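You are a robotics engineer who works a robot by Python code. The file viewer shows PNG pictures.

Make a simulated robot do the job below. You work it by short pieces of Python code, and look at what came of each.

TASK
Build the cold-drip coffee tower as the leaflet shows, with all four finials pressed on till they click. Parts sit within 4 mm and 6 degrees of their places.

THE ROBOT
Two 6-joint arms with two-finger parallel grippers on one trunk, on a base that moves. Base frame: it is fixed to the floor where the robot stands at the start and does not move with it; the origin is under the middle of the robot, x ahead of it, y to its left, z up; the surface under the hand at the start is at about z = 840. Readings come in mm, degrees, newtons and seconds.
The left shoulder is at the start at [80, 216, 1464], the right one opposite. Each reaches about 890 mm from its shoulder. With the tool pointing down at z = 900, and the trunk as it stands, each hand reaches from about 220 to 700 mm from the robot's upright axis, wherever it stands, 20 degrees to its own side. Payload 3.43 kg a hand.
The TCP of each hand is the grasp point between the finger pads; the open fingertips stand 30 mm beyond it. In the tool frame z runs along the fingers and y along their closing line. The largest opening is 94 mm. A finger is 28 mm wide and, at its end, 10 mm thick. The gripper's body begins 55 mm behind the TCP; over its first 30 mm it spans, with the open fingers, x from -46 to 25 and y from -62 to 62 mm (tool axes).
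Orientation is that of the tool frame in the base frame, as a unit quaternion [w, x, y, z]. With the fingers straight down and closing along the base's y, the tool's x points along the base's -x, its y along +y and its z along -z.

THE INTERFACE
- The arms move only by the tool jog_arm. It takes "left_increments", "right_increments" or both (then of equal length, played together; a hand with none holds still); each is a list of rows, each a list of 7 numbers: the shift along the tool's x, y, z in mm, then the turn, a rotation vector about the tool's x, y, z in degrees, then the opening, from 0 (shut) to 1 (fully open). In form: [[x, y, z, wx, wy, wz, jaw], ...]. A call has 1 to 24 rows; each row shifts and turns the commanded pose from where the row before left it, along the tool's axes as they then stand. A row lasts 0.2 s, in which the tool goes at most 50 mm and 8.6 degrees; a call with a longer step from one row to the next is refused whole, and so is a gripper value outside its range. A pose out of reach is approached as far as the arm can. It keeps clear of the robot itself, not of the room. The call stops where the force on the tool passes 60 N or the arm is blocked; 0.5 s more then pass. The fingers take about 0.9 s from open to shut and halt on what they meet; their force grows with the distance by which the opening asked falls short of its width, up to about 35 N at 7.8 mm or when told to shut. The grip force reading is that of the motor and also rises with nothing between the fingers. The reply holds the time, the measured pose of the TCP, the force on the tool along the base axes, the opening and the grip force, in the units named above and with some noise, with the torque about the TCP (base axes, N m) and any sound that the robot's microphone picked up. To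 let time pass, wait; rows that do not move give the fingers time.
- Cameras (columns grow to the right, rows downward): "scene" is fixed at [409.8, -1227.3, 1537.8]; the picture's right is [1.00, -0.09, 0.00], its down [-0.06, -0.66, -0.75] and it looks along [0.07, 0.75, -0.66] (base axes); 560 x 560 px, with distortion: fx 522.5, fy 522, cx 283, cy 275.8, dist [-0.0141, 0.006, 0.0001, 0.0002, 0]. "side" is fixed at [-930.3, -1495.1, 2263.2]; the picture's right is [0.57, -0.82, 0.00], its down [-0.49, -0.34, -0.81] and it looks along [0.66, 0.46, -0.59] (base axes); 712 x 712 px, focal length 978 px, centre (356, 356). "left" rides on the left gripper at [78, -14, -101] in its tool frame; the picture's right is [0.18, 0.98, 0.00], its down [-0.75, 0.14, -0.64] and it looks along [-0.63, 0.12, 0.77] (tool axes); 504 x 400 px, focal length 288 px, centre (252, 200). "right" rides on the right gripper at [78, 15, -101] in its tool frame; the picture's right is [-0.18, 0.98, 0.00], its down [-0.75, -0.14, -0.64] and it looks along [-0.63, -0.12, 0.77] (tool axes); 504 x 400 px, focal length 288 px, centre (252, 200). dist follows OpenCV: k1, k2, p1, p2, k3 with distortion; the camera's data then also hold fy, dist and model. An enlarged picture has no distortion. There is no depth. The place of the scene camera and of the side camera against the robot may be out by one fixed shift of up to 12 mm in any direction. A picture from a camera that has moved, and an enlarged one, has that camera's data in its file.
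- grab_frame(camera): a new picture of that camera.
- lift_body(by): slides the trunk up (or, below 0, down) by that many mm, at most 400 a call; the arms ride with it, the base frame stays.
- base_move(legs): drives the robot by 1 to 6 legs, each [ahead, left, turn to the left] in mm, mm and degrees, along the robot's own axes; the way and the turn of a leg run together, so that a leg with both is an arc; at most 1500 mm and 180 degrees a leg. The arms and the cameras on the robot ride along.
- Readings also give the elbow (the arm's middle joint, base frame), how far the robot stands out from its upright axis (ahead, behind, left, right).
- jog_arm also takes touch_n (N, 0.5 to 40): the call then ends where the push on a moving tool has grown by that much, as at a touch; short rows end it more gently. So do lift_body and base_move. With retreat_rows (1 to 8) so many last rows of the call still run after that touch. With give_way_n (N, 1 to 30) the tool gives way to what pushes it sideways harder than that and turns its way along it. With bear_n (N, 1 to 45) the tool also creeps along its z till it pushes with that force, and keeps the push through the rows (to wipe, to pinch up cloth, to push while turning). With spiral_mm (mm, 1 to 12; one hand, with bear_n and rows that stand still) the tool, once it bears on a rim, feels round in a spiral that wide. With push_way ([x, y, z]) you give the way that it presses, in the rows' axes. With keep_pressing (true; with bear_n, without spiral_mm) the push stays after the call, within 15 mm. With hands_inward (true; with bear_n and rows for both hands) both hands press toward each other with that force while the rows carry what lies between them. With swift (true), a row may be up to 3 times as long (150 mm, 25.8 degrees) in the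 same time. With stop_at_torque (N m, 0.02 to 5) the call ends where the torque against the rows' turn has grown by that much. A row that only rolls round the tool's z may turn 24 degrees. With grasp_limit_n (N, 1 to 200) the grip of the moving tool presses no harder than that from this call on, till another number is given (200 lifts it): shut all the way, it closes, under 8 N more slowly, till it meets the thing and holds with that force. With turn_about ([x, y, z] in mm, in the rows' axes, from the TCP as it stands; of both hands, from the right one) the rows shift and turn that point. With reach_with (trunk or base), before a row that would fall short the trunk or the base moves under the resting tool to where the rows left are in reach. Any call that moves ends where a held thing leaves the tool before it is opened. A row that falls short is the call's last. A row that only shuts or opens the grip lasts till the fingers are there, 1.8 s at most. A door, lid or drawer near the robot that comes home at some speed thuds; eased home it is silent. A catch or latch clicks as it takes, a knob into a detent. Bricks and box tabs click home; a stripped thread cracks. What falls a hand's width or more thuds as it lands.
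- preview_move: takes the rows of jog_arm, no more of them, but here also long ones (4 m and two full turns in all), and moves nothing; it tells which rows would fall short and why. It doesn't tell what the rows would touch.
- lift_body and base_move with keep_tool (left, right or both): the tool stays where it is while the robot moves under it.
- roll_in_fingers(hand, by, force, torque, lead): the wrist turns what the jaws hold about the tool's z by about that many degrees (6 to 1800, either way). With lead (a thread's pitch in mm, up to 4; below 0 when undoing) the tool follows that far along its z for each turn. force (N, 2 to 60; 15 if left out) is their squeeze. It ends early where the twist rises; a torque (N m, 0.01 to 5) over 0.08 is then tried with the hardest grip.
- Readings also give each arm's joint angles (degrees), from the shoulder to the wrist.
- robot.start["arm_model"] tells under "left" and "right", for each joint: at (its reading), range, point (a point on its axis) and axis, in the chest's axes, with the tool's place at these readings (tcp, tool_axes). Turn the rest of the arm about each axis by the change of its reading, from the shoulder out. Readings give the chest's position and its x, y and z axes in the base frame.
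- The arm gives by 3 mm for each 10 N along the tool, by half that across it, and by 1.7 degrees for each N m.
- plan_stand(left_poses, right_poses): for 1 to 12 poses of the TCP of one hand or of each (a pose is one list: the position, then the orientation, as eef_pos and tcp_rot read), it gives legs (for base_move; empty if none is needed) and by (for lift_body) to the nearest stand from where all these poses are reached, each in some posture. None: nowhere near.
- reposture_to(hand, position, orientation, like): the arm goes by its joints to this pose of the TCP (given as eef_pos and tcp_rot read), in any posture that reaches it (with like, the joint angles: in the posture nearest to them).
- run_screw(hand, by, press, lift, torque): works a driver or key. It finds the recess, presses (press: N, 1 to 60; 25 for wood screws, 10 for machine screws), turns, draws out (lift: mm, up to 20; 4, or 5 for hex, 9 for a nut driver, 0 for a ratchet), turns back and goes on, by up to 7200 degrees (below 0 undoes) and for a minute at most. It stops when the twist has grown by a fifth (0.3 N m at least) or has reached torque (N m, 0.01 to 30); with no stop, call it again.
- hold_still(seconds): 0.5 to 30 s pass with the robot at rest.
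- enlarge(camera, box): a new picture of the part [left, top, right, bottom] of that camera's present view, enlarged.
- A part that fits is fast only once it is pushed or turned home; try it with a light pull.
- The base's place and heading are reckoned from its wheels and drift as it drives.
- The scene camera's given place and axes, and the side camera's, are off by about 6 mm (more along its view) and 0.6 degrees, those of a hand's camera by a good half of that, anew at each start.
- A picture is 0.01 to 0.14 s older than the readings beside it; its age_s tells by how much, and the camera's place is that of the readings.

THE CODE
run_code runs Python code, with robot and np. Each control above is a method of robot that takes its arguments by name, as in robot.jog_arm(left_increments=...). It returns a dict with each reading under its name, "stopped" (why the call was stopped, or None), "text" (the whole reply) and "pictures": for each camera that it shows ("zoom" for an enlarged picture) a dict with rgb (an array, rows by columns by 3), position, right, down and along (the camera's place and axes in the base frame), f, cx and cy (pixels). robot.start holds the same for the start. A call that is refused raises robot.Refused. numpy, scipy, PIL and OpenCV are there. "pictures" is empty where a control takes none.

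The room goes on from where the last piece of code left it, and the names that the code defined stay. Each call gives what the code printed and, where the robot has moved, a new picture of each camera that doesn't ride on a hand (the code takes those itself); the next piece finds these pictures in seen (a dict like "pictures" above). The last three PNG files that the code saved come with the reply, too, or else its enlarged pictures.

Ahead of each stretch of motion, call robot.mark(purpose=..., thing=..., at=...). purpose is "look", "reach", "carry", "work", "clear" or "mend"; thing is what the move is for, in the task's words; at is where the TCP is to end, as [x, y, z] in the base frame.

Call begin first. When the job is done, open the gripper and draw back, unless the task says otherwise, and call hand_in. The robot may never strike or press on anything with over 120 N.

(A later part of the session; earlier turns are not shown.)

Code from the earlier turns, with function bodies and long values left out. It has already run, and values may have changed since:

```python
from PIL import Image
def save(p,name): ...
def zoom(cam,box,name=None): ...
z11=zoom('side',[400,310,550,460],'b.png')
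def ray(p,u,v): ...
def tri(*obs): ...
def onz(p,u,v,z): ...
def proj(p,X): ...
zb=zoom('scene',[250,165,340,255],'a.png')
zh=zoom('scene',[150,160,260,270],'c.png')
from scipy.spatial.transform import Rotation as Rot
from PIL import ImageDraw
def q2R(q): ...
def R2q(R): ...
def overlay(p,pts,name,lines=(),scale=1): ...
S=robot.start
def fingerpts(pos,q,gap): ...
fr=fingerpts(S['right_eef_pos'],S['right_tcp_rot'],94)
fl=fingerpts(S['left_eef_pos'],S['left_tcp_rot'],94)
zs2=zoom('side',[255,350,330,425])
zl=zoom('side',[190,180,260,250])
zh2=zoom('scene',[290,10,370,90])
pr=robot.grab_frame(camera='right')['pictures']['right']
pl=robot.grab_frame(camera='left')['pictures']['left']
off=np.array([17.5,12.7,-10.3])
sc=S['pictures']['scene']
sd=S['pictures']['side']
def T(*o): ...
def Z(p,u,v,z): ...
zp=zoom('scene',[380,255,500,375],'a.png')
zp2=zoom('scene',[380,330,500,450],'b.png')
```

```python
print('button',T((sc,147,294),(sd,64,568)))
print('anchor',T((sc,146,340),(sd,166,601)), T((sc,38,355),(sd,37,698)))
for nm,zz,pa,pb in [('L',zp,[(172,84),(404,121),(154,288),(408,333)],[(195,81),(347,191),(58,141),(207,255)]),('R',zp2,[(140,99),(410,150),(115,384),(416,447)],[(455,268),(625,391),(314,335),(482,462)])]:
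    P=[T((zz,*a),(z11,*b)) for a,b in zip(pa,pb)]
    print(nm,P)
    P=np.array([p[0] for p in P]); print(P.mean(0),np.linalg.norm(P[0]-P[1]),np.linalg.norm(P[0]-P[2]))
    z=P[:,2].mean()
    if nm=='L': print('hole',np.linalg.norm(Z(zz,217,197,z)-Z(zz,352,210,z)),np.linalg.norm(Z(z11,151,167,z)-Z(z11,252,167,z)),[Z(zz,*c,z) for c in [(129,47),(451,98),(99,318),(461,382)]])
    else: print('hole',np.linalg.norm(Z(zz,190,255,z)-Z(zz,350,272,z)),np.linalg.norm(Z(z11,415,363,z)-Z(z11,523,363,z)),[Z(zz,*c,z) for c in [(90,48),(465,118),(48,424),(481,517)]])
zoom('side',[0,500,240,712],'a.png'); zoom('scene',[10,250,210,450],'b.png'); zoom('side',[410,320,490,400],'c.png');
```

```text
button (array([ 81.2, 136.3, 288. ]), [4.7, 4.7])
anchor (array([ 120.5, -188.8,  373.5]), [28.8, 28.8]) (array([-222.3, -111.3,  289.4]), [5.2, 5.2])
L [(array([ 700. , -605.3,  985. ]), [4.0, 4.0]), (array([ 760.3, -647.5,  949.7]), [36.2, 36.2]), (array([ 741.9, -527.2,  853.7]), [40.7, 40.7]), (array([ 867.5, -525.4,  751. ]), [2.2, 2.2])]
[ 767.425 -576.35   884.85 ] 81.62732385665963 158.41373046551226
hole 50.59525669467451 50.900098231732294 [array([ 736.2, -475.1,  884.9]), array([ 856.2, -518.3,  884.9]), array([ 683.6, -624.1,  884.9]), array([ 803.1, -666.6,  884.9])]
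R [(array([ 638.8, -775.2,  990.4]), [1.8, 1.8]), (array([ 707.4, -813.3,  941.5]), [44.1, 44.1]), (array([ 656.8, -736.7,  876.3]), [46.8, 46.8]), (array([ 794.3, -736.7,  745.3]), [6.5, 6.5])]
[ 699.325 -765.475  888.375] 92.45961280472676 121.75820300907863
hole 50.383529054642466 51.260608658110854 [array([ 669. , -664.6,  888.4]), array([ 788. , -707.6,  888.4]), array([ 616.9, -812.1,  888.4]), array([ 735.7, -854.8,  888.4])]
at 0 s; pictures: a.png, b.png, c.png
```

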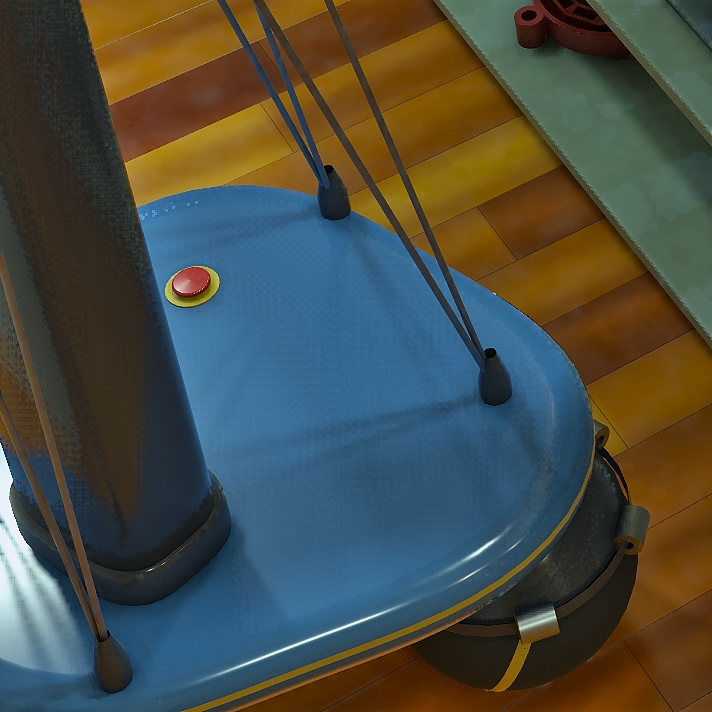

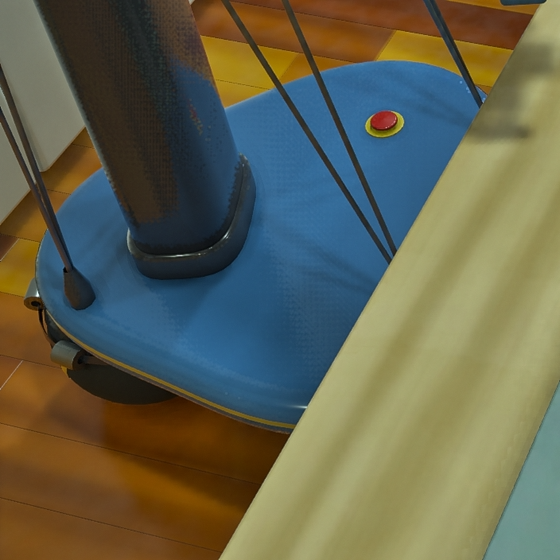

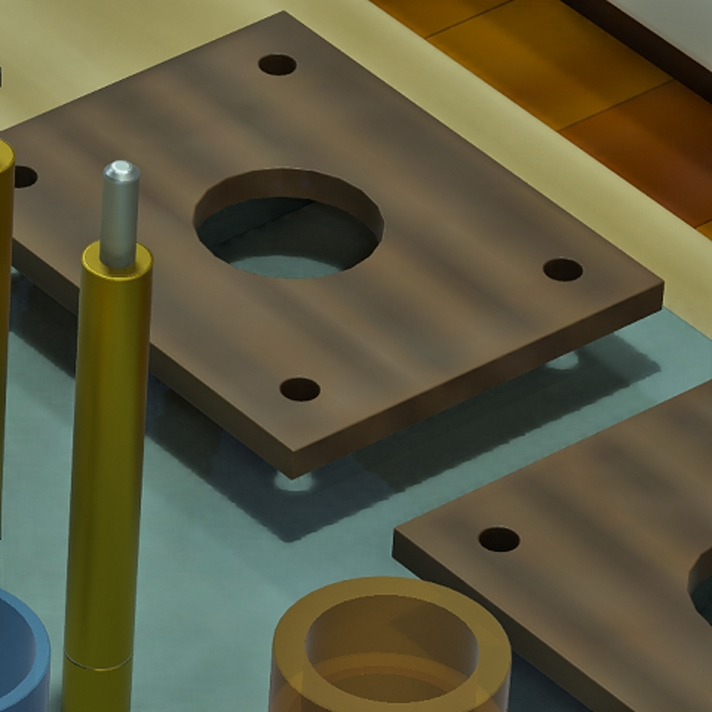

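```python
from scipy.optimize import least_squares
AM=S['arm_model']
def fk(hand,q):
    m=AM[hand];R=np.eye(3);t=np.zeros(3);pts=[]
    for i in range(7):
        ax=np.array(m['axis'][i]);P=np.array(m['point'][i])
        pts.append(R@P+t)
        if np.linalg.norm(ax)<.5: continue
        Ri=Rot.from_rotvec(ax/np.linalg.norm(ax)*np.radians(q[i]-m['at'][i])).as_matrix()
        t=R@(P-Ri@P)+t;R=R@Ri
    return R@np.array(m['tcp'])+t,R@np.array(m['tool_axes']).T,pts
def Rz(a): return Rot.from_euler('z',a,degrees=True).as_matrix()
R0=np.diag([-1.,1,-1])
def ori(az,tilt): return Rz(az)@Rot.from_euler('y',-tilt,degrees=True).as_matrix()@R0
def ik(hand,pos,R,stand,q0=None):
    bx,by,h,cz=stand;Rb=Rz(h);p=Rb.T@(np.array(pos,float)-[bx,by,cz]);Rt=Rb.T@R
    rg=np.array(AM[hand]['range']);idx=[0,1,3,4,5,6]
    q0=np.array([0,30,0,70,0,-80,0.]) if q0 is None else np.array(q0,float)
    def f(x):
        q=np.zeros(7);q[idx]=x;P,Q,_=fk(hand,q)
        return np.r_[P-p,200*Rot.from_matrix(Q.T@Rt).as_rotvec()]
    s=least_squares(f,np.clip(q0[idx],rg[idx,0]+.1,rg[idx,1]-.1),bounds=(rg[idx,0],rg[idx,1]))
    q=np.zeros(7);q[idx]=s.x
    return q.round(0),round(float(np.linalg.norm(s.fun)),1)
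print(ori(0,30)[:,2])
B=(-54,-394,20)
tasks=[('carafe',(495,-458,935),20,25,1350),('carafe pl',(548,-209,950),38,25,1350),('g1',(652,-464,1000),10,25,1350),
('pin far',(603,-162,1015),38,25,1350),('pin near',(492,-263,1015),38,25,1350),('pin near hov',(492,-263,1060),38,25,1350),('near hov',(492,-263,1130),38,35,1350),
('plateL',(753,-618,890),-19.5,12,1340),('plateR',(685,-807,890),-19.5,12,1390),('mid pl',(538,-260,1065),-10.5,12,1410),
('mid pl',(538,-260,1065),-10.5,12,1440),('top pl',(538,-260,1180),-10.5,12,1509),('top pl',(538,-260,1180),-10.5,20,1509),
('filter',(615,-922,940),-33,25,1420),('filter pl',(548,-209,1170),38,30,1420),('blk',(492,-263,1180),38,35,1420),
('fin',(563,-911,880),-36,25,1480),('fin',(385,-670,880),-20,25,1480),('finpl',(492,-263,1190),38,25,1480),('res',(548,-209,1280),38,35,1480),('needle',(548,-209,1390),38,45,1480),('needlepick',(463,-852,985),-37,45,1480)]
for n,p,az,t,cz in tasks: print(n,cz,*ik('right',p,ori(az,t),(*B,cz)))
print('left',ik('left',(283,-3,1082),ori(-38,55),(*B,1350),[40,0,0,110,-60,-80,0]))
```

```text
[ 0.5        0.        -0.8660254]
carafe 1350 [  6.   0.   0. 121.   2. -96.  -5.] 0.0
carafe pl 1350 [-19.  25.   0.  89.  -0. -89.   1.] 0.0
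g1 1350 [  9.  27.   0.  97.  -0. -98.   1.] 0.0
pin far 1350 [-19.  40.   0.  75.  -0. -91.   1.] 0.0
pin near 1350 [ -18.   19.    0.  112.    0. -106.   -0.] 0.0
pin near hov 1350 [ -18.   23.    0.  115.    0. -114.   -0.] 0.0
near hov 1350 [ -18.   26.    0.  124.    0. -115.   -0.] 0.0
plateL 1340 [ 23.  50.   0.  38.  -3. -77.  17.] 0.0
plateR 1390 [ 42.  45.   0.  39.   1. -72.  -3.] 0.0
mid pl 1410 [ -18.   32.    0.   91.  -10. -115.   44.] 0.0
mid pl 1440 [ -18.   30.    0.   88.  -10. -110.   45.] 0.0
top pl 1509 [ -18.   33.    0.   92.  -10. -115.   44.] 7.2
top pl 1509 [ -21.   30.    0.   96.  -17. -112.   43.] 0.0
filter 1420 [ 54.  32.   0.  64.   1. -71.  -1.] 0.0
filter pl 1420 [ -19.   34.    0.  103.   -0. -107.    0.] 0.0
blk 1420 [ -18.   24.    0.  123.    0. -112.   -0.] 0.0
fin 1480 [ 56.  26.   0.  52.   0. -53.  -0.] 0.0
fin 1480 [ 39. -21.   0. 106.  -1. -60.   1.] 0.0
finpl 1480 [ -18.   23.    0.  115.    0. -114.   -0.] 0.0
res 1480 [ -19.   37.    0.  108.   -0. -109.    0.] 0.0
needle 1480 [ -19.   45.    0.  113.   -0. -114.    0.] 0.0
needlepick 1480 [ 58.  -6.   0. 105.   1. -54.  -1.] 0.0
left (array([  32.,    8.,    0.,  128.,   64., -115.,  -50.]), 0.0)
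at 0 s; pictures: none, as the robot has not moved
```

```python
from scipy.spatial.transform import Slerp
last=dict(S)
def upd(r,show=True):
    global last
    last={**last,**{k:v for k,v in r.items() if k!='pictures'}}
    if show: rep(r)
    return r
def pose(hand='right'): return np.array(last[hand+'_eef_pos'],float),q2R(last[hand+'_tcp_rot'])
def aztilt(R):
    y=R[:,1];az=np.degrees(np.arctan2(y[1],y[0]))-90;Q=Rz(-az)@R
    return round(az,2),round(np.degrees(np.arctan2(Q[0,2],-Q[2,2])),2),round(np.degrees(np.arcsin(y[2])),2)
def rep(r,hand='right'):
    p,R=pose(hand)
    print('t',last['time'],'stop',r.get('stopped'),'pos',p,'az/tilt/roll',aztilt(R),'F',last[hand+'_contact_force'],'T',last[hand+'_torque'],'gap',last[hand+'_finger_gap'],'grip',last[hand+'_finger_force'],'chest',last['chest position'][2])
    ex=[l for l in r['text'].split('\n') if not l.startswith(('time','left_','right_','trunk','robot x','stands','chest'))]
    if ex: print('  ',ex)
def dense(P0,Ra,wps,blend):
    # wps: list of (pos,R or None); rounded polyline; returns points, rotations
    P=[np.array(P0,float)]+[np.array(w[0],float) for w in wps]
    L=np.r_[0,np.cumsum([max(np.linalg.norm(P[i+1]-P[i]),1e-3) for i in range(len(P)-1)])]
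    pts=[P[0]];ss=[0.]
    def seg(a,b,sa,sb):
        for u in np.linspace(0,1,40)[1:]: pts.append(a+(b-a)*u);ss.append(sa+(sb-sa)*u)
    cur=P[0];sc_=0
    for i in range(1,len(P)-1):
        b=blend[i-1] if isinstance(blend,(list,tuple)) else blend
        l0=L[i]-L[i-1];l1=L[i+1]-L[i]
        b0=min(b,L[i]-sc_);b1=min(b,l1*(.5 if i<len(P)-2 else .9))
        A=P[i]+(P[i-1]-P[i])*b0/l0;Bq=P[i]+(P[i+1]-P[i])*b1/l1
        seg(cur,A,sc_,L[i]-b0)
        for u in np.linspace(0,1,40)[1:]:
            pts.append((1-u)**2*A+2*u*(1-u)*P[i]+u*u*Bq);ss.append(L[i]-b0+(b0+b1)*u)
        cur=Bq;sc_=L[i]+b1
    seg(cur,P[-1],sc_,L[-1])
    ks=[0.]+[L[i+1] for i,w in enumerate(wps) if w[1] is not None];Rs=[Ra]+[w[1] for w in wps if w[1] is not None]
    if ks[-1]<L[-1]: ks.append(L[-1]);Rs.append(Rs[-1])
    ss=np.clip(ss,0,L[-1])
    return np.array(pts),Slerp(ks,Rot.from_matrix(np.array(Rs)))(ss),np.array(ss),L
def plan(wps,hand='right',jaw=None,v=42,w=7.5,blend=50,n=None,start=None,a0=14,a1=10):
    P0,Ra=pose(hand) if start is None else start
    pts,Rs,ss,L=dense(P0,Ra,wps,blend)
    dp=np.linalg.norm(np.diff(pts,axis=0),axis=1);dr=np.degrees((Rs[:-1].inv()*Rs[1:]).magnitude())
    c=np.r_[0,np.cumsum(np.maximum(np.maximum(dp,dr*v/w),1e-6))];Ct=c[-1]
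    g=np.linspace(0,Ct,600);gm=(g[1:]+g[:-1])/2
    vel=np.minimum(v,np.minimum(np.sqrt(2*a0*gm),np.sqrt(2*a1*(Ct-gm))))
    tt=np.r_[0,np.cumsum(np.diff(g)/vel)]
    N=n or max(1,int(np.ceil(tt[-1])))
    cs=np.interp(np.linspace(0,tt[-1],N+1)[1:],tt,g)
    Ps=np.stack([np.interp(cs,c,pts[:,k]) for k in range(3)],1);Qs=Slerp(c,Rs)(np.clip(cs,0,Ct)).as_matrix();sv=np.interp(cs,c,ss)
    if jaw is None: jaw=JAW[hand]
    if np.isscalar(jaw): J=[jaw]*N
    else: J=np.interp(sv,L,jaw)   # one value per waypoint incl. start
    rows=[];p=P0;R=Ra
    for Pn,Qn,j in zip(Ps,Qs,J):
        rows.append([*(R.T@(Pn-p)),*np.degrees(Rot.from_matrix(R.T@Qn).as_rotvec()),float(j)]);p=Pn;R=Qn
    return [[round(float(x),3) for x in r] for r in rows]
JAW={'left':1.,'right':1.}
def run(rows,show=True,**kw):
    for i in range(0,len(rows),24):
        r=upd(robot.jog_arm(right_increments=rows[i:i+24],**kw),show)
        JAW['right']=rows[i:i+24][-1][6]
        if r['stopped']: break
    return r
def prev(rows):
    t=robot.preview_move(right_increments=rows[:24])['text'];print(len(rows),'rows:',t);return t
B=(-83,-437,35)
def rel(p,R): return Rz(-B[2])@(np.array(p,float)-[B[0],B[1],0]),Rz(-B[2])@R
for Lp,az,t in [((283,-3,1100),-38,50),((230,-60,1100),-25,50),((200,-120,1090),-14,50),((250,-20,1090),-32,50)]:
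    print(Lp,ik('left',Lp,ori(az,t),(*B,1463),[20,0,0,110,60,-80,-50]),rel(Lp,np.eye(3))[0].round())
print(ik('right',(455,-481,1050),ori(30,15),(*B,1463)),rel((455,-481,1050),np.eye(3))[0])
for n,p,az,t,cz in [('far pin',(603,-162,1000),30,15,1463),('near hov',(492,-263,1135),30,15,1463),('g1',(652,-464,990),30,15,1463),('g4',(598,-618,1135),30,15,1463),
 ('plateL',(753,-618,900),-19.5,0,1290),('mid',(538,-260,1075),-10.5,0,1480),('plR',(719,-713,900),-19.5,0,1340),('top',(557,-160,1190),-10.5,0,1508),('white',(404,-833,885),-20,15,1480),('fin',(385,-670,875),-20,25,1500),('fin',(563,-911,875),-36,25,1480)]:
    print(n,cz,*ik('right',p,ori(az,t),(*B,cz)))
```

```text
(283, -3, 1100) (array([  11.,   15.,    0.,  101.,   51., -102.,  -65.]), 0.0) [ 549.  146. 1100.]
(230, -60, 1100) (array([  9.,  -2.,   0., 123.,  46., -95., -53.]), 0.0) [ 473.  129. 1100.]
(200, -120, 1090) (array([  0., -16.,   0., 134.,  36., -82., -42.]), 0.0) [ 414.   97. 1090.]
(250, -20, 1090) (array([  12.,    7.,    0.,  111.,   50., -100.,  -62.]), 0.0) [ 512.  151. 1090.]
(array([  24.,   -2.,    0.,  126.,    5., -110.,  -16.]), 0.0) [ 415.46643663 -344.62681271 1050.        ]
far pin 1463 [ -5.  42.   0.  51.  -3. -78.  10.] 0.0
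near hov 1463 [  -4.   23.    0.  109.   -3. -115.    8.] 8.3
g1 1463 [ 26.  25.   0.  78.   5. -89. -21.] 0.0
g4 1463 [  45.   24.    0.  107.   11. -115.  -34.] 13.8
plateL 1290 [ 39.  60.   0.  31.   0. -91.  15.] 0.0
mid 1480 [  -0.   32.    0.   81.    0. -113.   46.] 0.0
plR 1340 [ 48.  54.   0.  33.  -0. -87.   6.] 0.0
top 1508 [  -7.   50.    0.   63.    0. -113.   53.] 0.0
white 1480 [ 80.  -1.   0.  91.   6. -77. -26.] 0.0
fin 1500 [ 55. -21.   0. 102.   0. -56.  -0.] 0.0
fin 1480 [ 72.  24.   0.  53.   1. -53.  -1.] 0.0
at 0 s; pictures: none, as the robot has not moved
```

```python
pR,RR=rel((462,-477,1035),ori(30,20)); pL,RL=rel((250,-20,1090),ori(-32,50))
rl=plan([(pL,RL)],hand='left',jaw=1.); rr=plan([(pR,RR)],jaw=1.,n=len(rl))
print(len(rl),robot.preview_move(left_increments=rl,right_increments=rr)['text'])
robot.mark(purpose='reach',thing='carafe',at=[462,-477,1035])
r=upd(robot.jog_arm(left_increments=rl,right_increments=rr)); rep(r,'left'); print(pR,pL)
zA=zoom('side',[215,300,335,420],'a.png')
```

```text
15 every row is in reach
t 3.4 stop None pos [ 422.9 -345.3 1035.4] az/tilt/roll (np.float64(-4.99), np.float64(19.94), np.float64(0.06)) F [-0.4, 0.5, 0.4] T [0.01, -0.01, -0.03] gap 93.8 grip 0.1 chest 1462.5
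   ["left joints allow a turn about the tool's z of: [110.0, -230.0]", "right joints allow a turn about the tool's z of: [180.0, -150.0]"]
t 3.4 stop None pos [ 511.9  151.  1091.7] az/tilt/roll (np.float64(-66.97), np.float64(49.95), np.float64(-0.02)) F [0.0, 0.0, 0.0] T [0.03, -0.02, 0.0] gap 94.0 grip 0.1 chest 1462.5
   ["left joints allow a turn about the tool's z of: [110.0, -230.0]", "right joints allow a turn about the tool's z of: [180.0, -150.0]"]
[ 423.49480668 -345.36523958 1035.        ] [ 511.95900471  150.58544916 1090.        ]
at 3 s; pictures: scene, side, a.png
```

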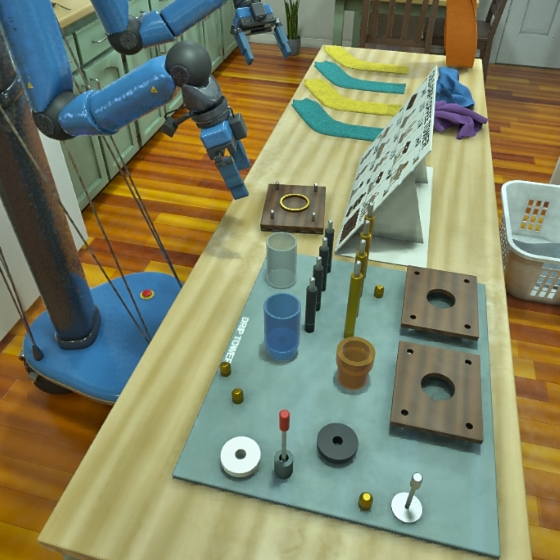

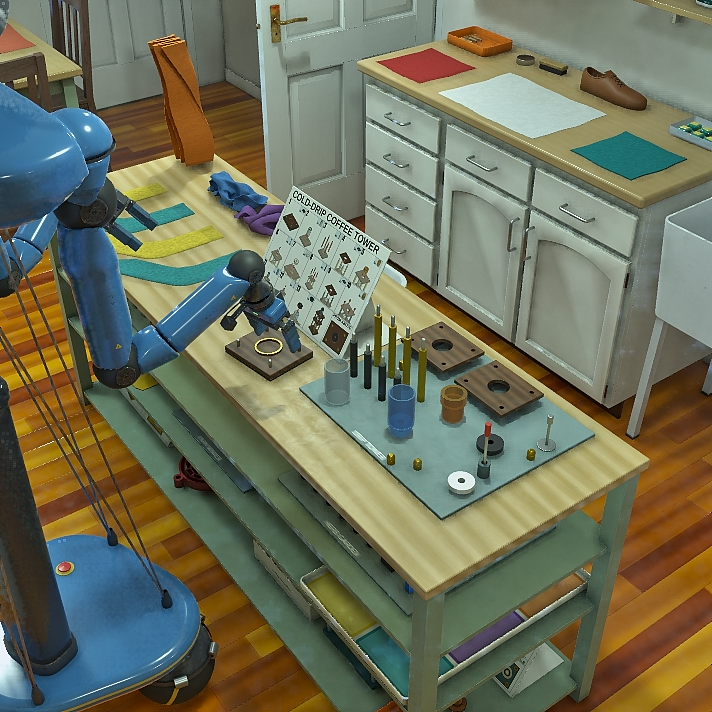

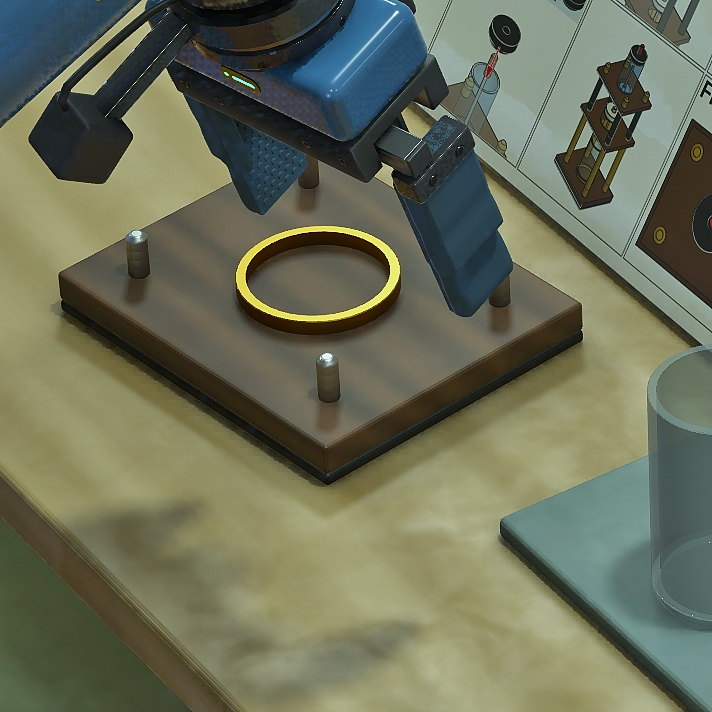

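```python
ST1=dict(last)
zA1=zoom('side',[220,290,320,390],'a.png')
zA2=zoom('scene',[185,105,285,205],'b.png')
zA3=zoom('right',[240,60,440,260],'c.png')
pA=robot.grab_frame(camera='right')['pictures']['right']
```

```text
at 3 s; pictures: a.png, b.png, c.png
```

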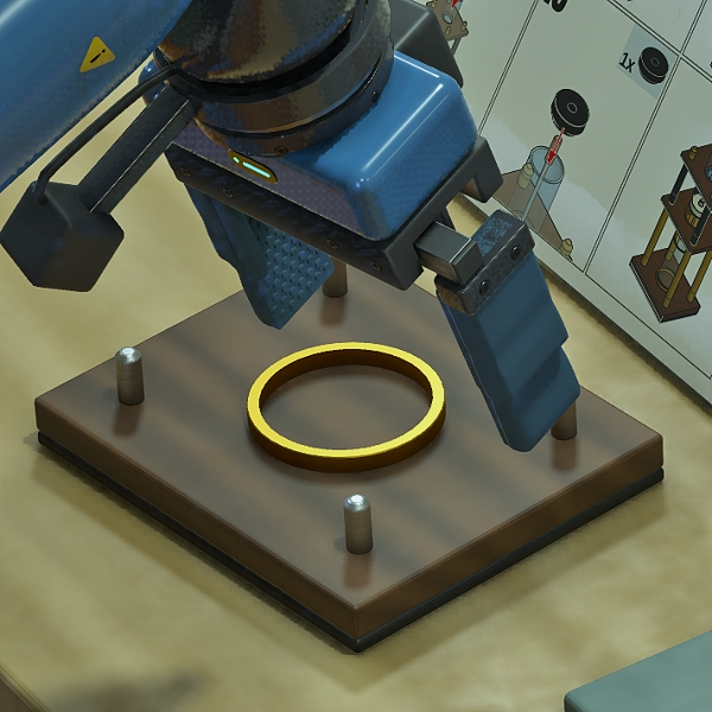

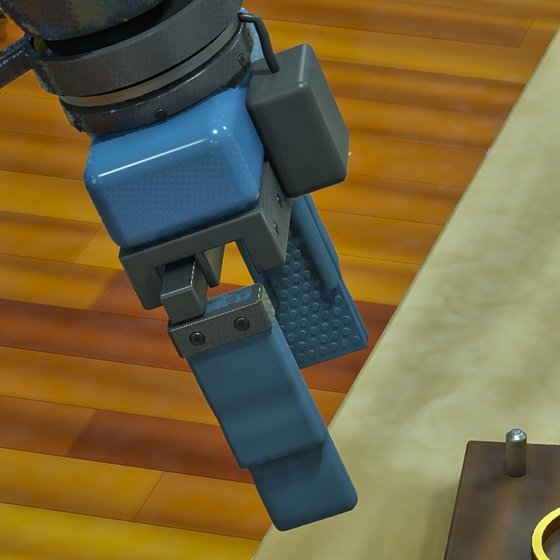

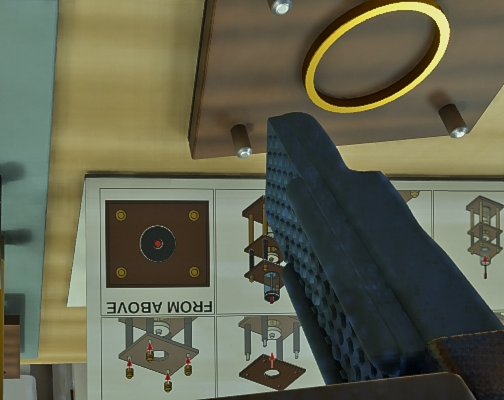

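```python
pAL=robot.grab_frame(camera='left')['pictures']['left']; save(pAL,'a.png'); save(pA,'b.png')
zoom('side',[255,265,335,345],'c.png');
```

```text
at 3 s; pictures: a.png, b.png, c.png
```

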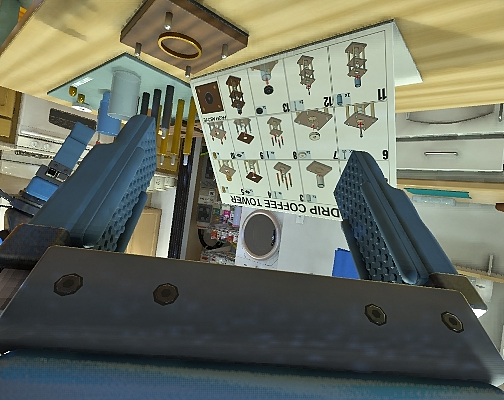

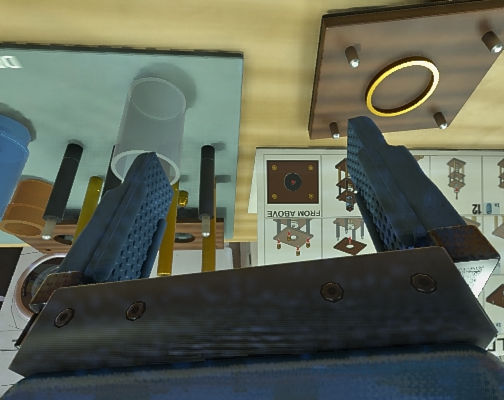

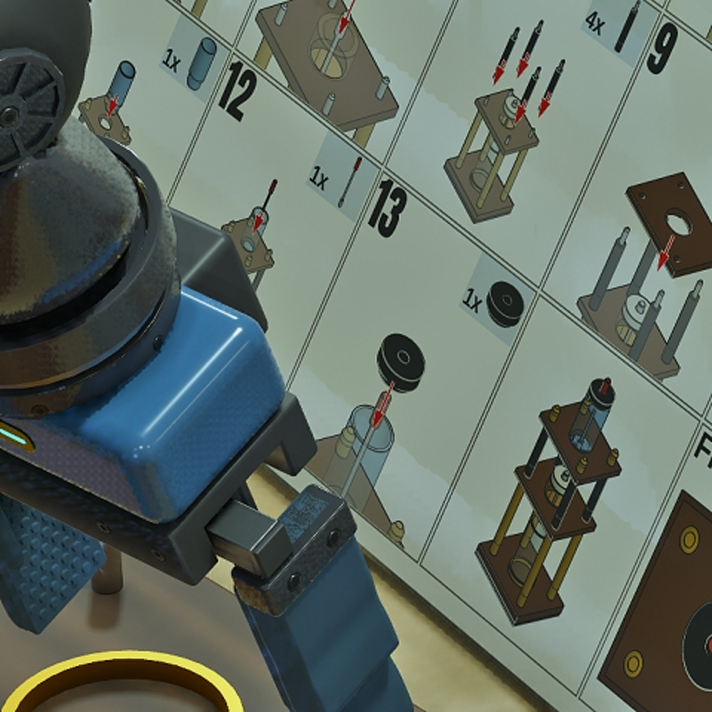

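```python
def zoomr(cam,box,name,s=2):
    p=zoom(cam,box); im=Image.fromarray(p['rgb'][::-1,::-1]); im.resize((im.width*s,im.height*s),Image.LANCZOS).save(name); return p
zoomr('left',[290,35,395,118],'a.png'); zoomr('left',[290,95,395,178],'b.png'); zoomr('left',[190,50,300,137],'c.png');
zA4=zoom('left',[115,0,255,111])
zA5=zoom('right',[300,0,504,162])
```

```text
at 3 s; pictures: a.png, b.png, c.png
```

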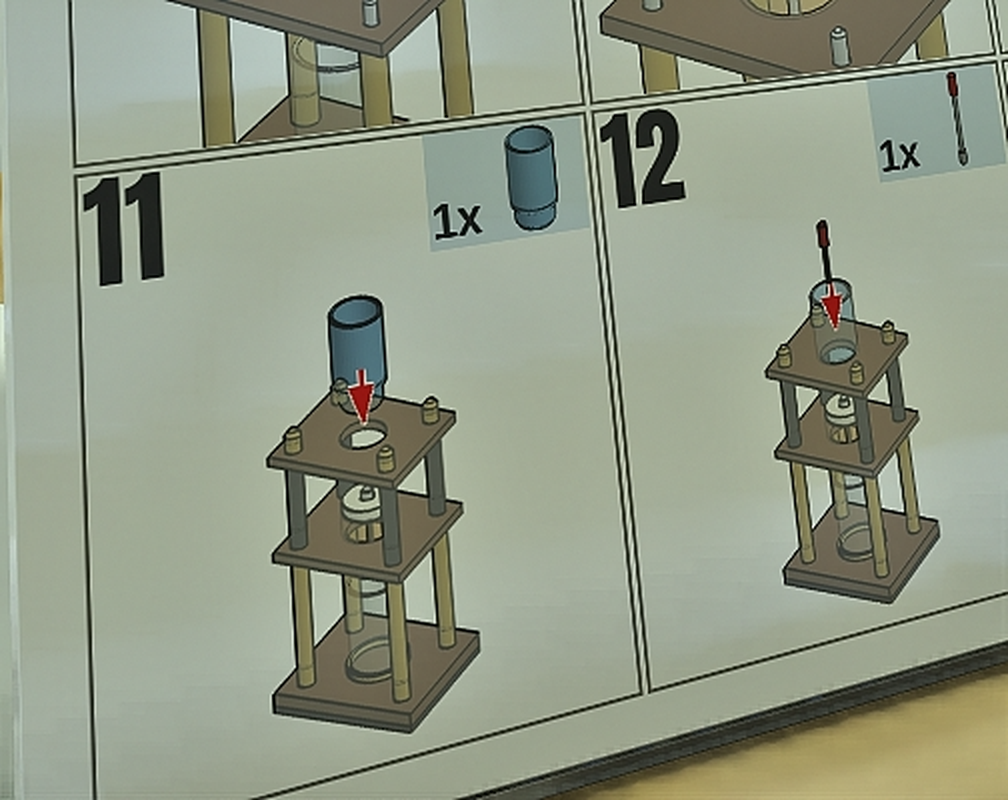

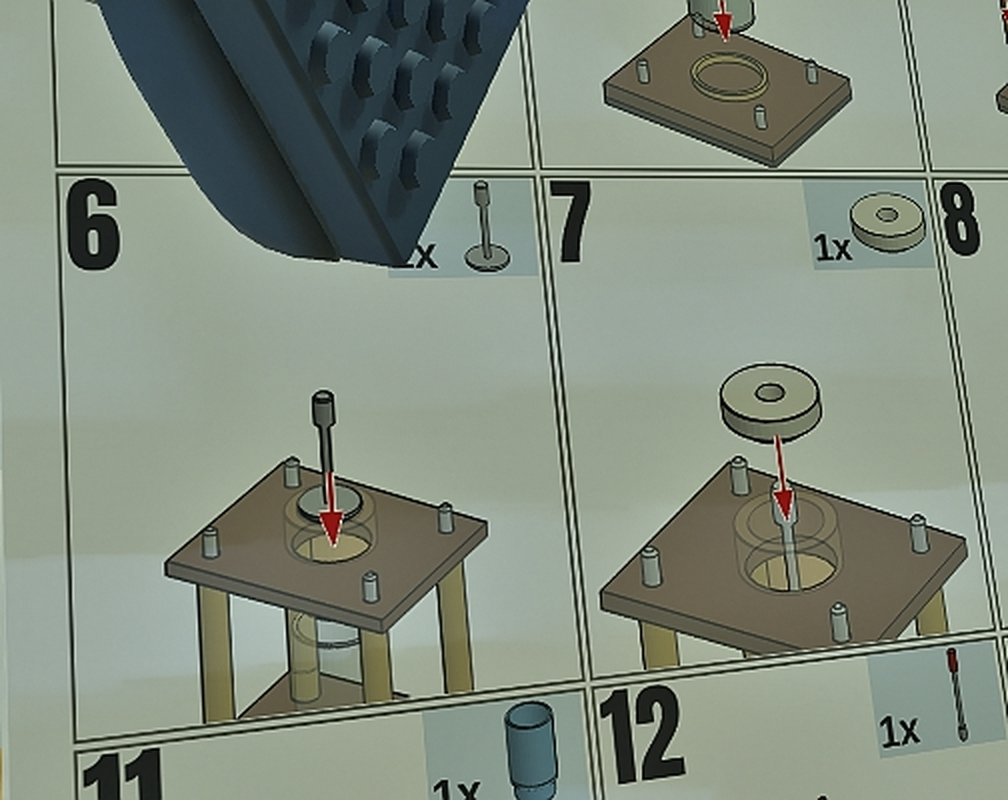

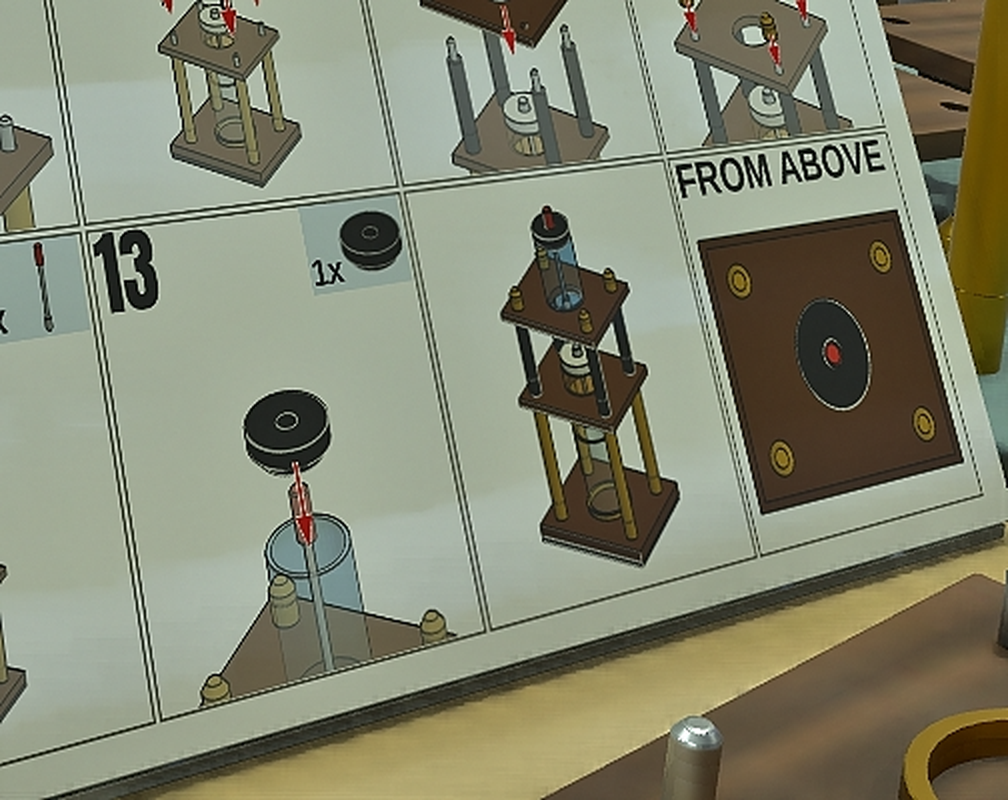

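```python
robot.mark(purpose='reach',thing='carafe',at=[462,-477,1035])
r=upd(robot.base_move(legs=[[-214,-398,35]])); rep(r,'left'); print(r['text'])
ST2=dict(last)
pB=robot.grab_frame(camera='right')['pictures']['right']; save(pB,'a.png')
pBL=robot.grab_frame(camera='left')['pictures']['left']; save(pBL,'b.png')
```

```text
t 7.0 stop None pos [ 445.9 -493.9 1036.2] az/tilt/roll (np.float64(28.45), np.float64(19.97), np.float64(0.05)) F [-0.2, -0.3, -0.1] T [0.0, -0.02, 0.01] gap 93.8 grip 0.1 chest 1462.6
t 7.0 stop None pos [ 248.   -30.4 1092.3] az/tilt/roll (np.float64(-33.54), np.float64(49.96), np.float64(-0.15)) F [0.7, 0.2, 0.9] T [0.0, 0.0, 0.01] gap 94.0 grip 0.1 chest 1462.6
time: 7.0
left_eef_pos: [248.0, -30.4, 1092.3]
left_tcp_rot: [0.404, 0.261, 0.868, -0.123]
left_contact_force: [0.7, 0.2, 0.9]
left_torque: [0.0, 0.0, 0.01]
left_finger_gap: 94.0
left_finger_force: 0.1
left_joint angles: [12.1, 7.0, 0.0, 110.9, 49.6, -99.9, -61.7]
left_elbow: [-89.7, -157.6, 1107.9]
right_eef_pos: [445.9, -493.9, 1036.2]
right_tcp_rot: [0.168, -0.242, 0.955, 0.043]
right_contact_force: [-0.2, -0.3, -0.1]
right_torque: [0.0, -0.02, 0.01]
right_finger_gap: 93.8
right_finger_force: 0.1
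right_joint angles: [24.5, -4.9, 0.0, 125.3, 6.9, -101.4, -17.0]
right_elbow: [95.2, -574.0, 1099.5]
trunk travel left (down, up): [-795.0, 45.0]
robot x, y, heading: [-92.7, -441.9, 33.5]
stands out: [578.0, 387.0, 370.0, 407.0]
chest position: [-95.3, -437.4, 1462.6]
chest axes: [[0.835, 0.5503, -0.0008], [-0.5503, 0.835, -0.0013], [0.0, 0.0016, 1.0]]
at 7 s; pictures: scene, side, a.png, b.png
```

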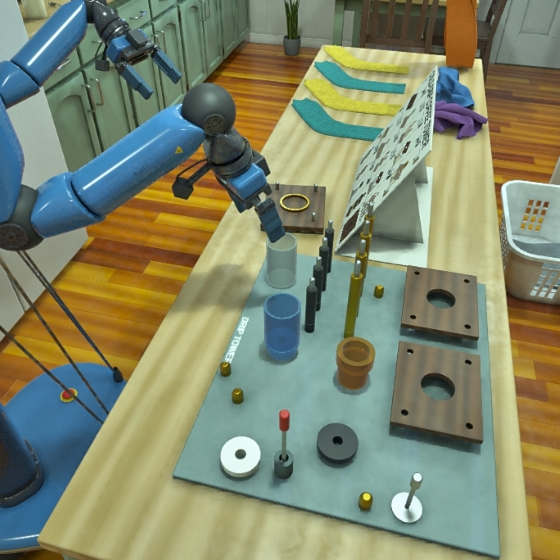

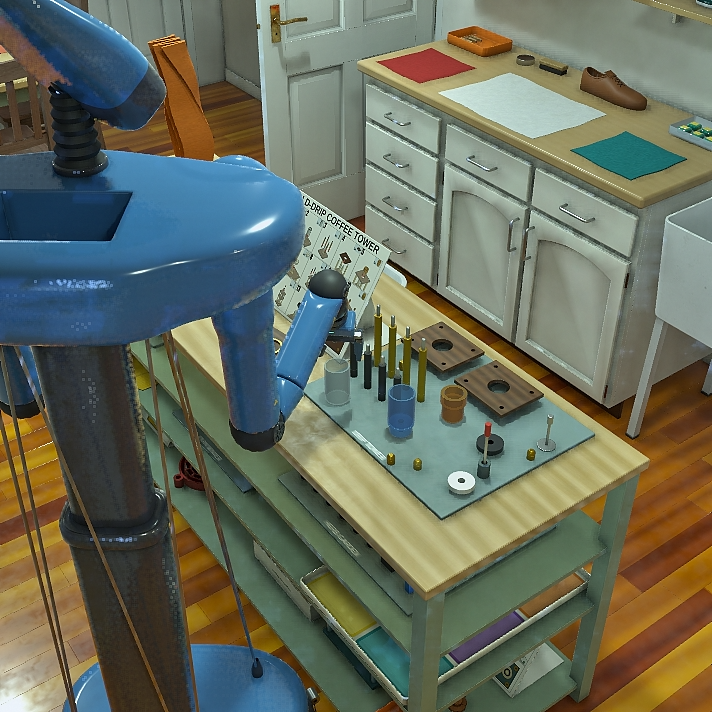

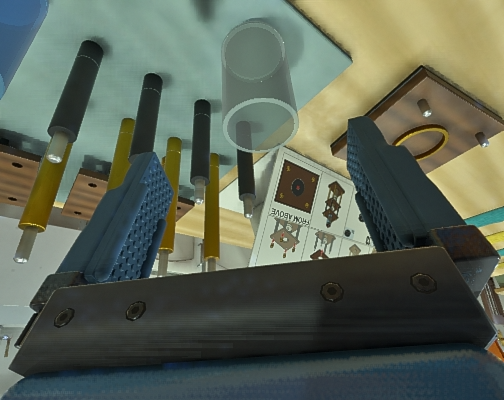

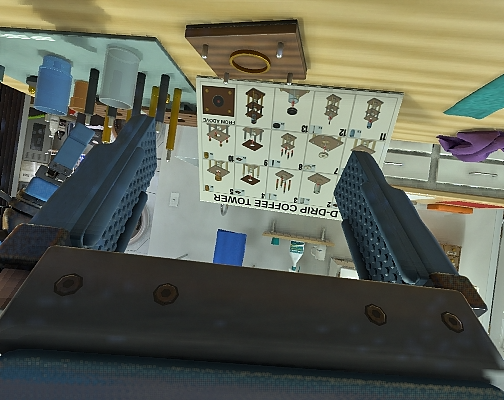

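```python
def big(p,name,s=2):
    im=Image.fromarray(p['rgb']); im.resize((im.width*s,im.height*s),Image.LANCZOS).save(name)
zB1=zoom('scene',[205,150,305,250]); big(zB1,'a.png')
zB2=zoom('right',[375,55,504,157]); big(zB2,'b.png')
zB3=zoom('left',[180,5,315,112]); big(zB3,'c.png')
```

```text
at 7 s; pictures: a.png, b.png, c.png
```

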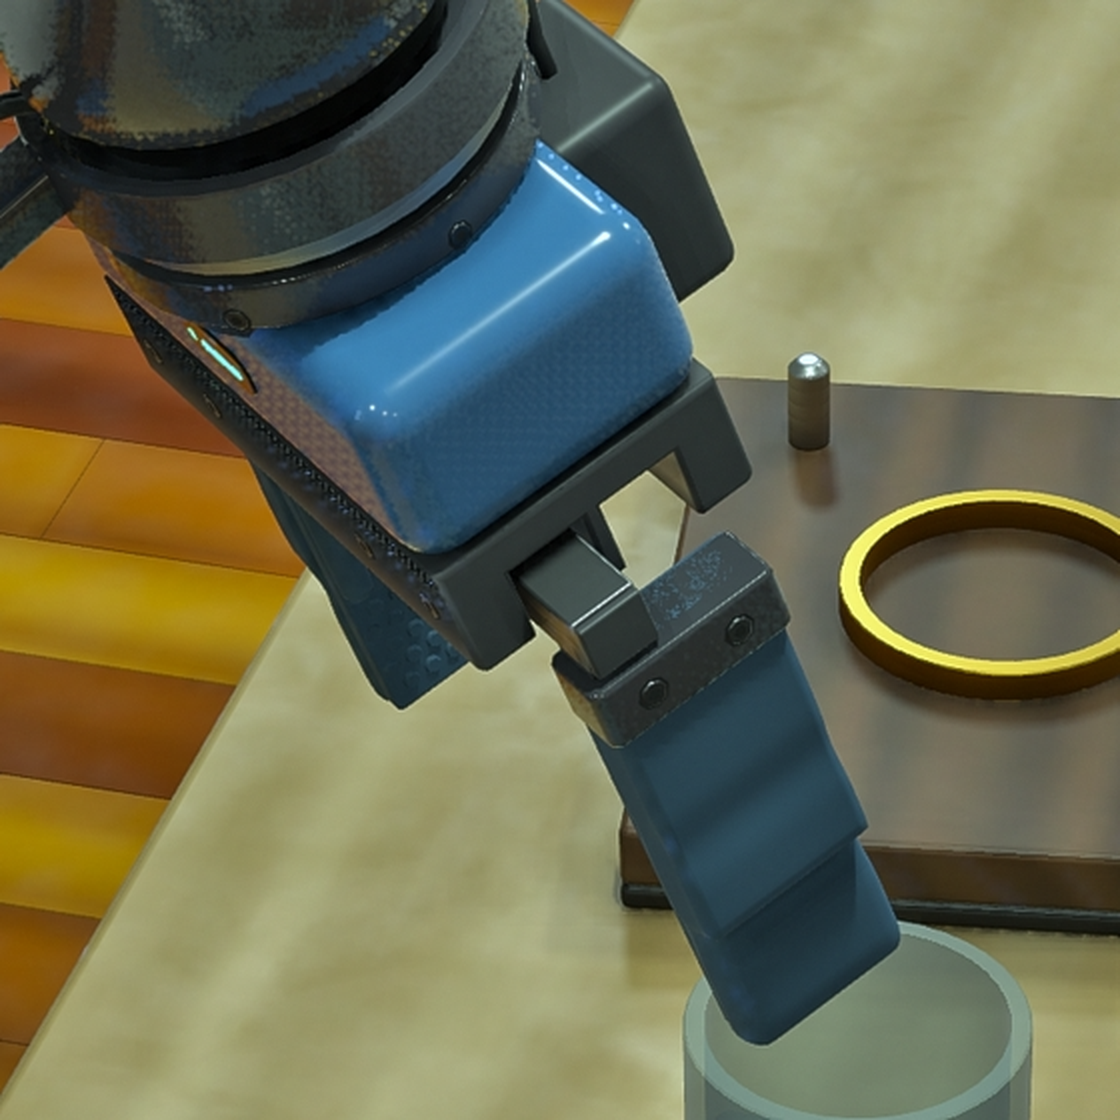

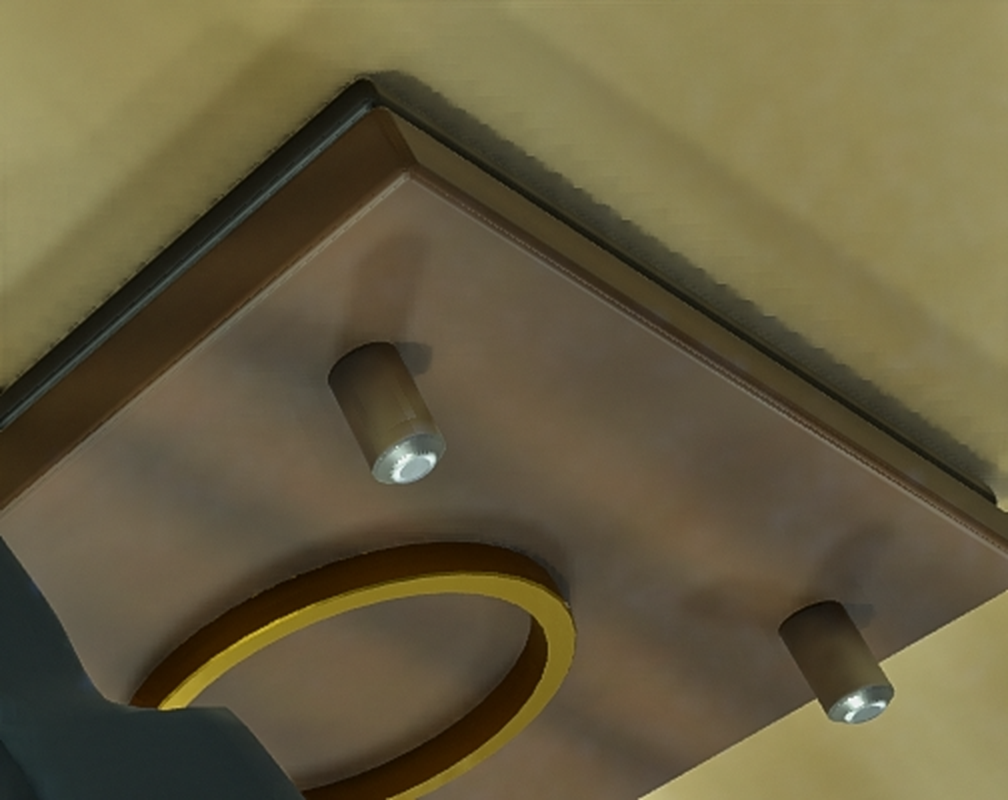

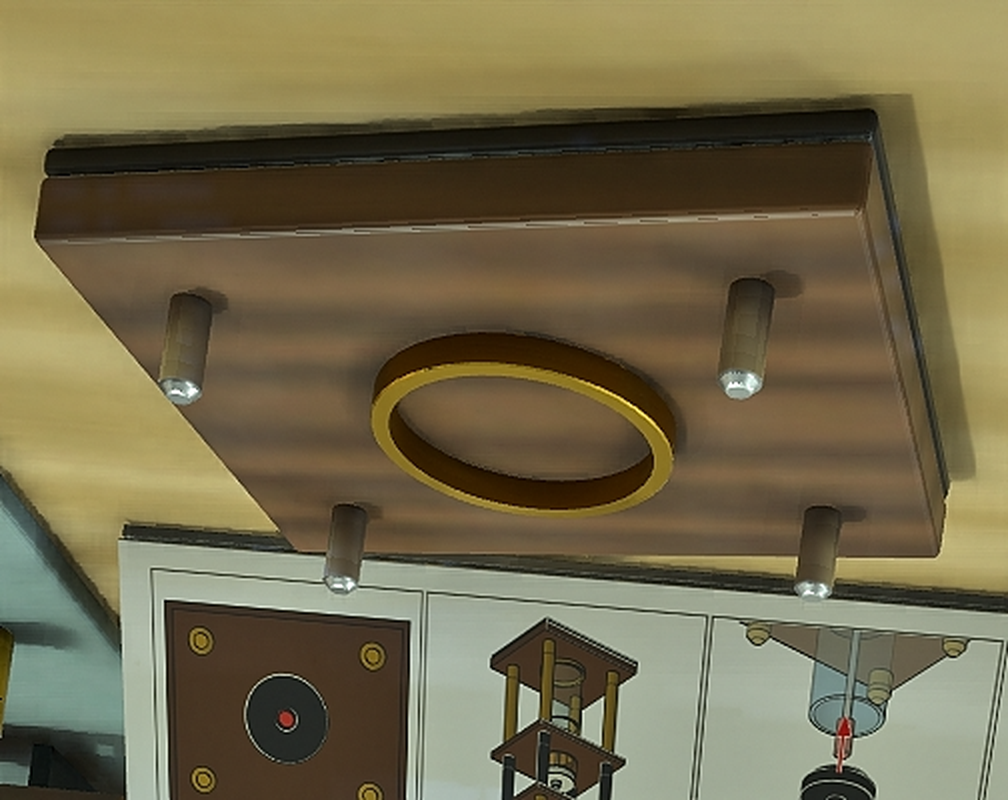

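```python
zB4=zoom('right',[140,100,320,280]); big(zB4,'a.png')
zB5=zoom('right',[0,120,180,280]); big(zB5,'b.png')
zB6=zoom('left',[80,40,220,170]); big(zB6,'c.png')
```

```text
at 7 s; pictures: a.png, b.png, c.png
```

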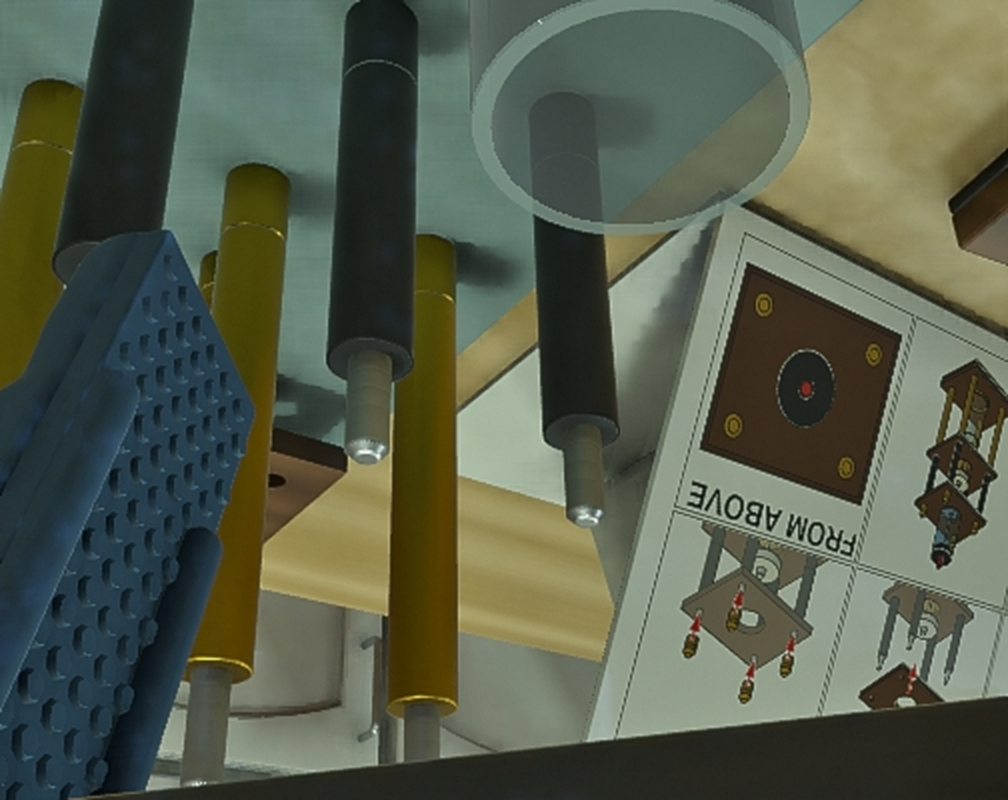

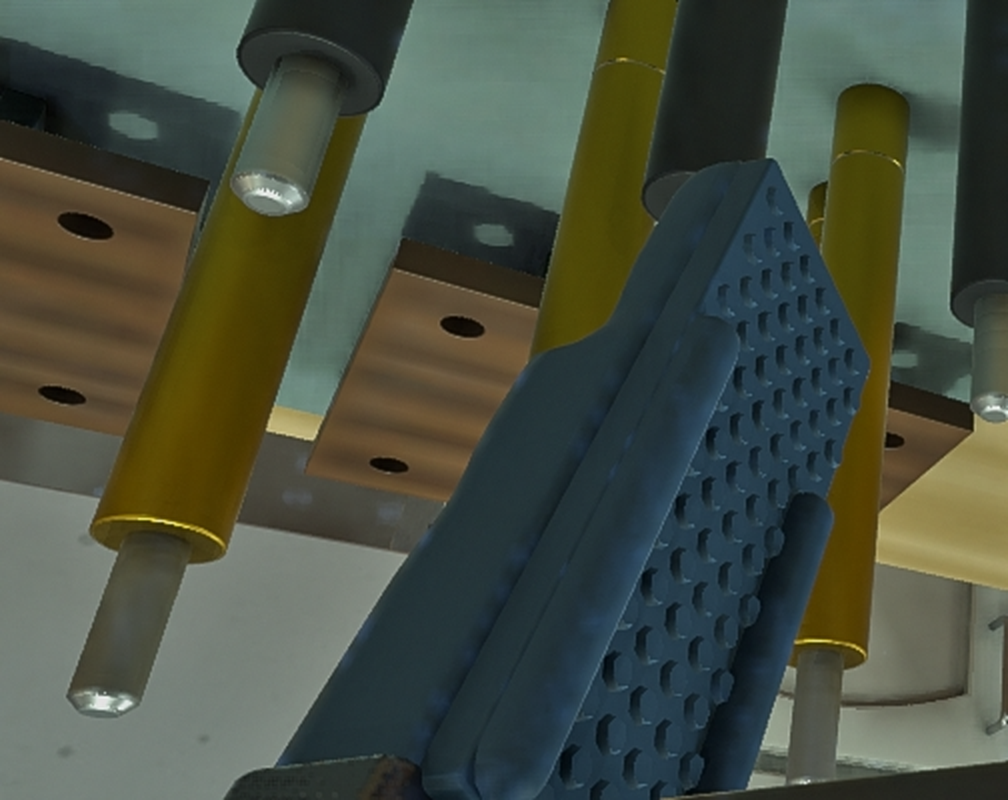

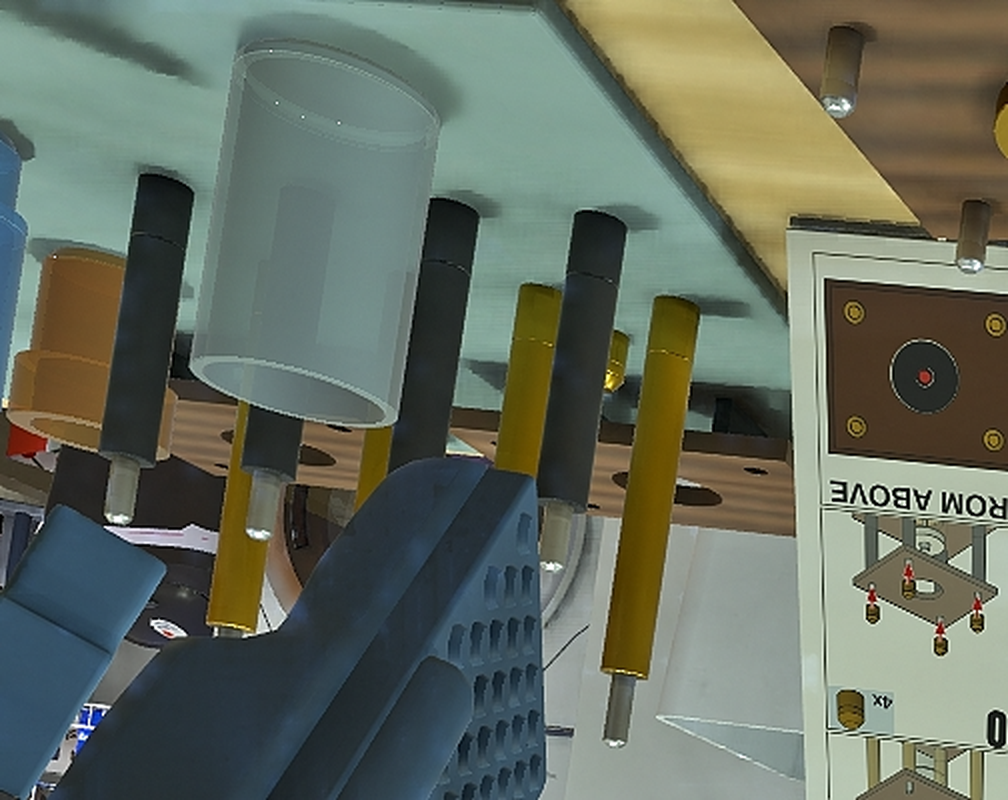

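```python
big(zA4,'a.png'); big(zA5,'b.png'); big(zb,'c.png')
```

```text
at 7 s; pictures: a.png, b.png, c.png
```

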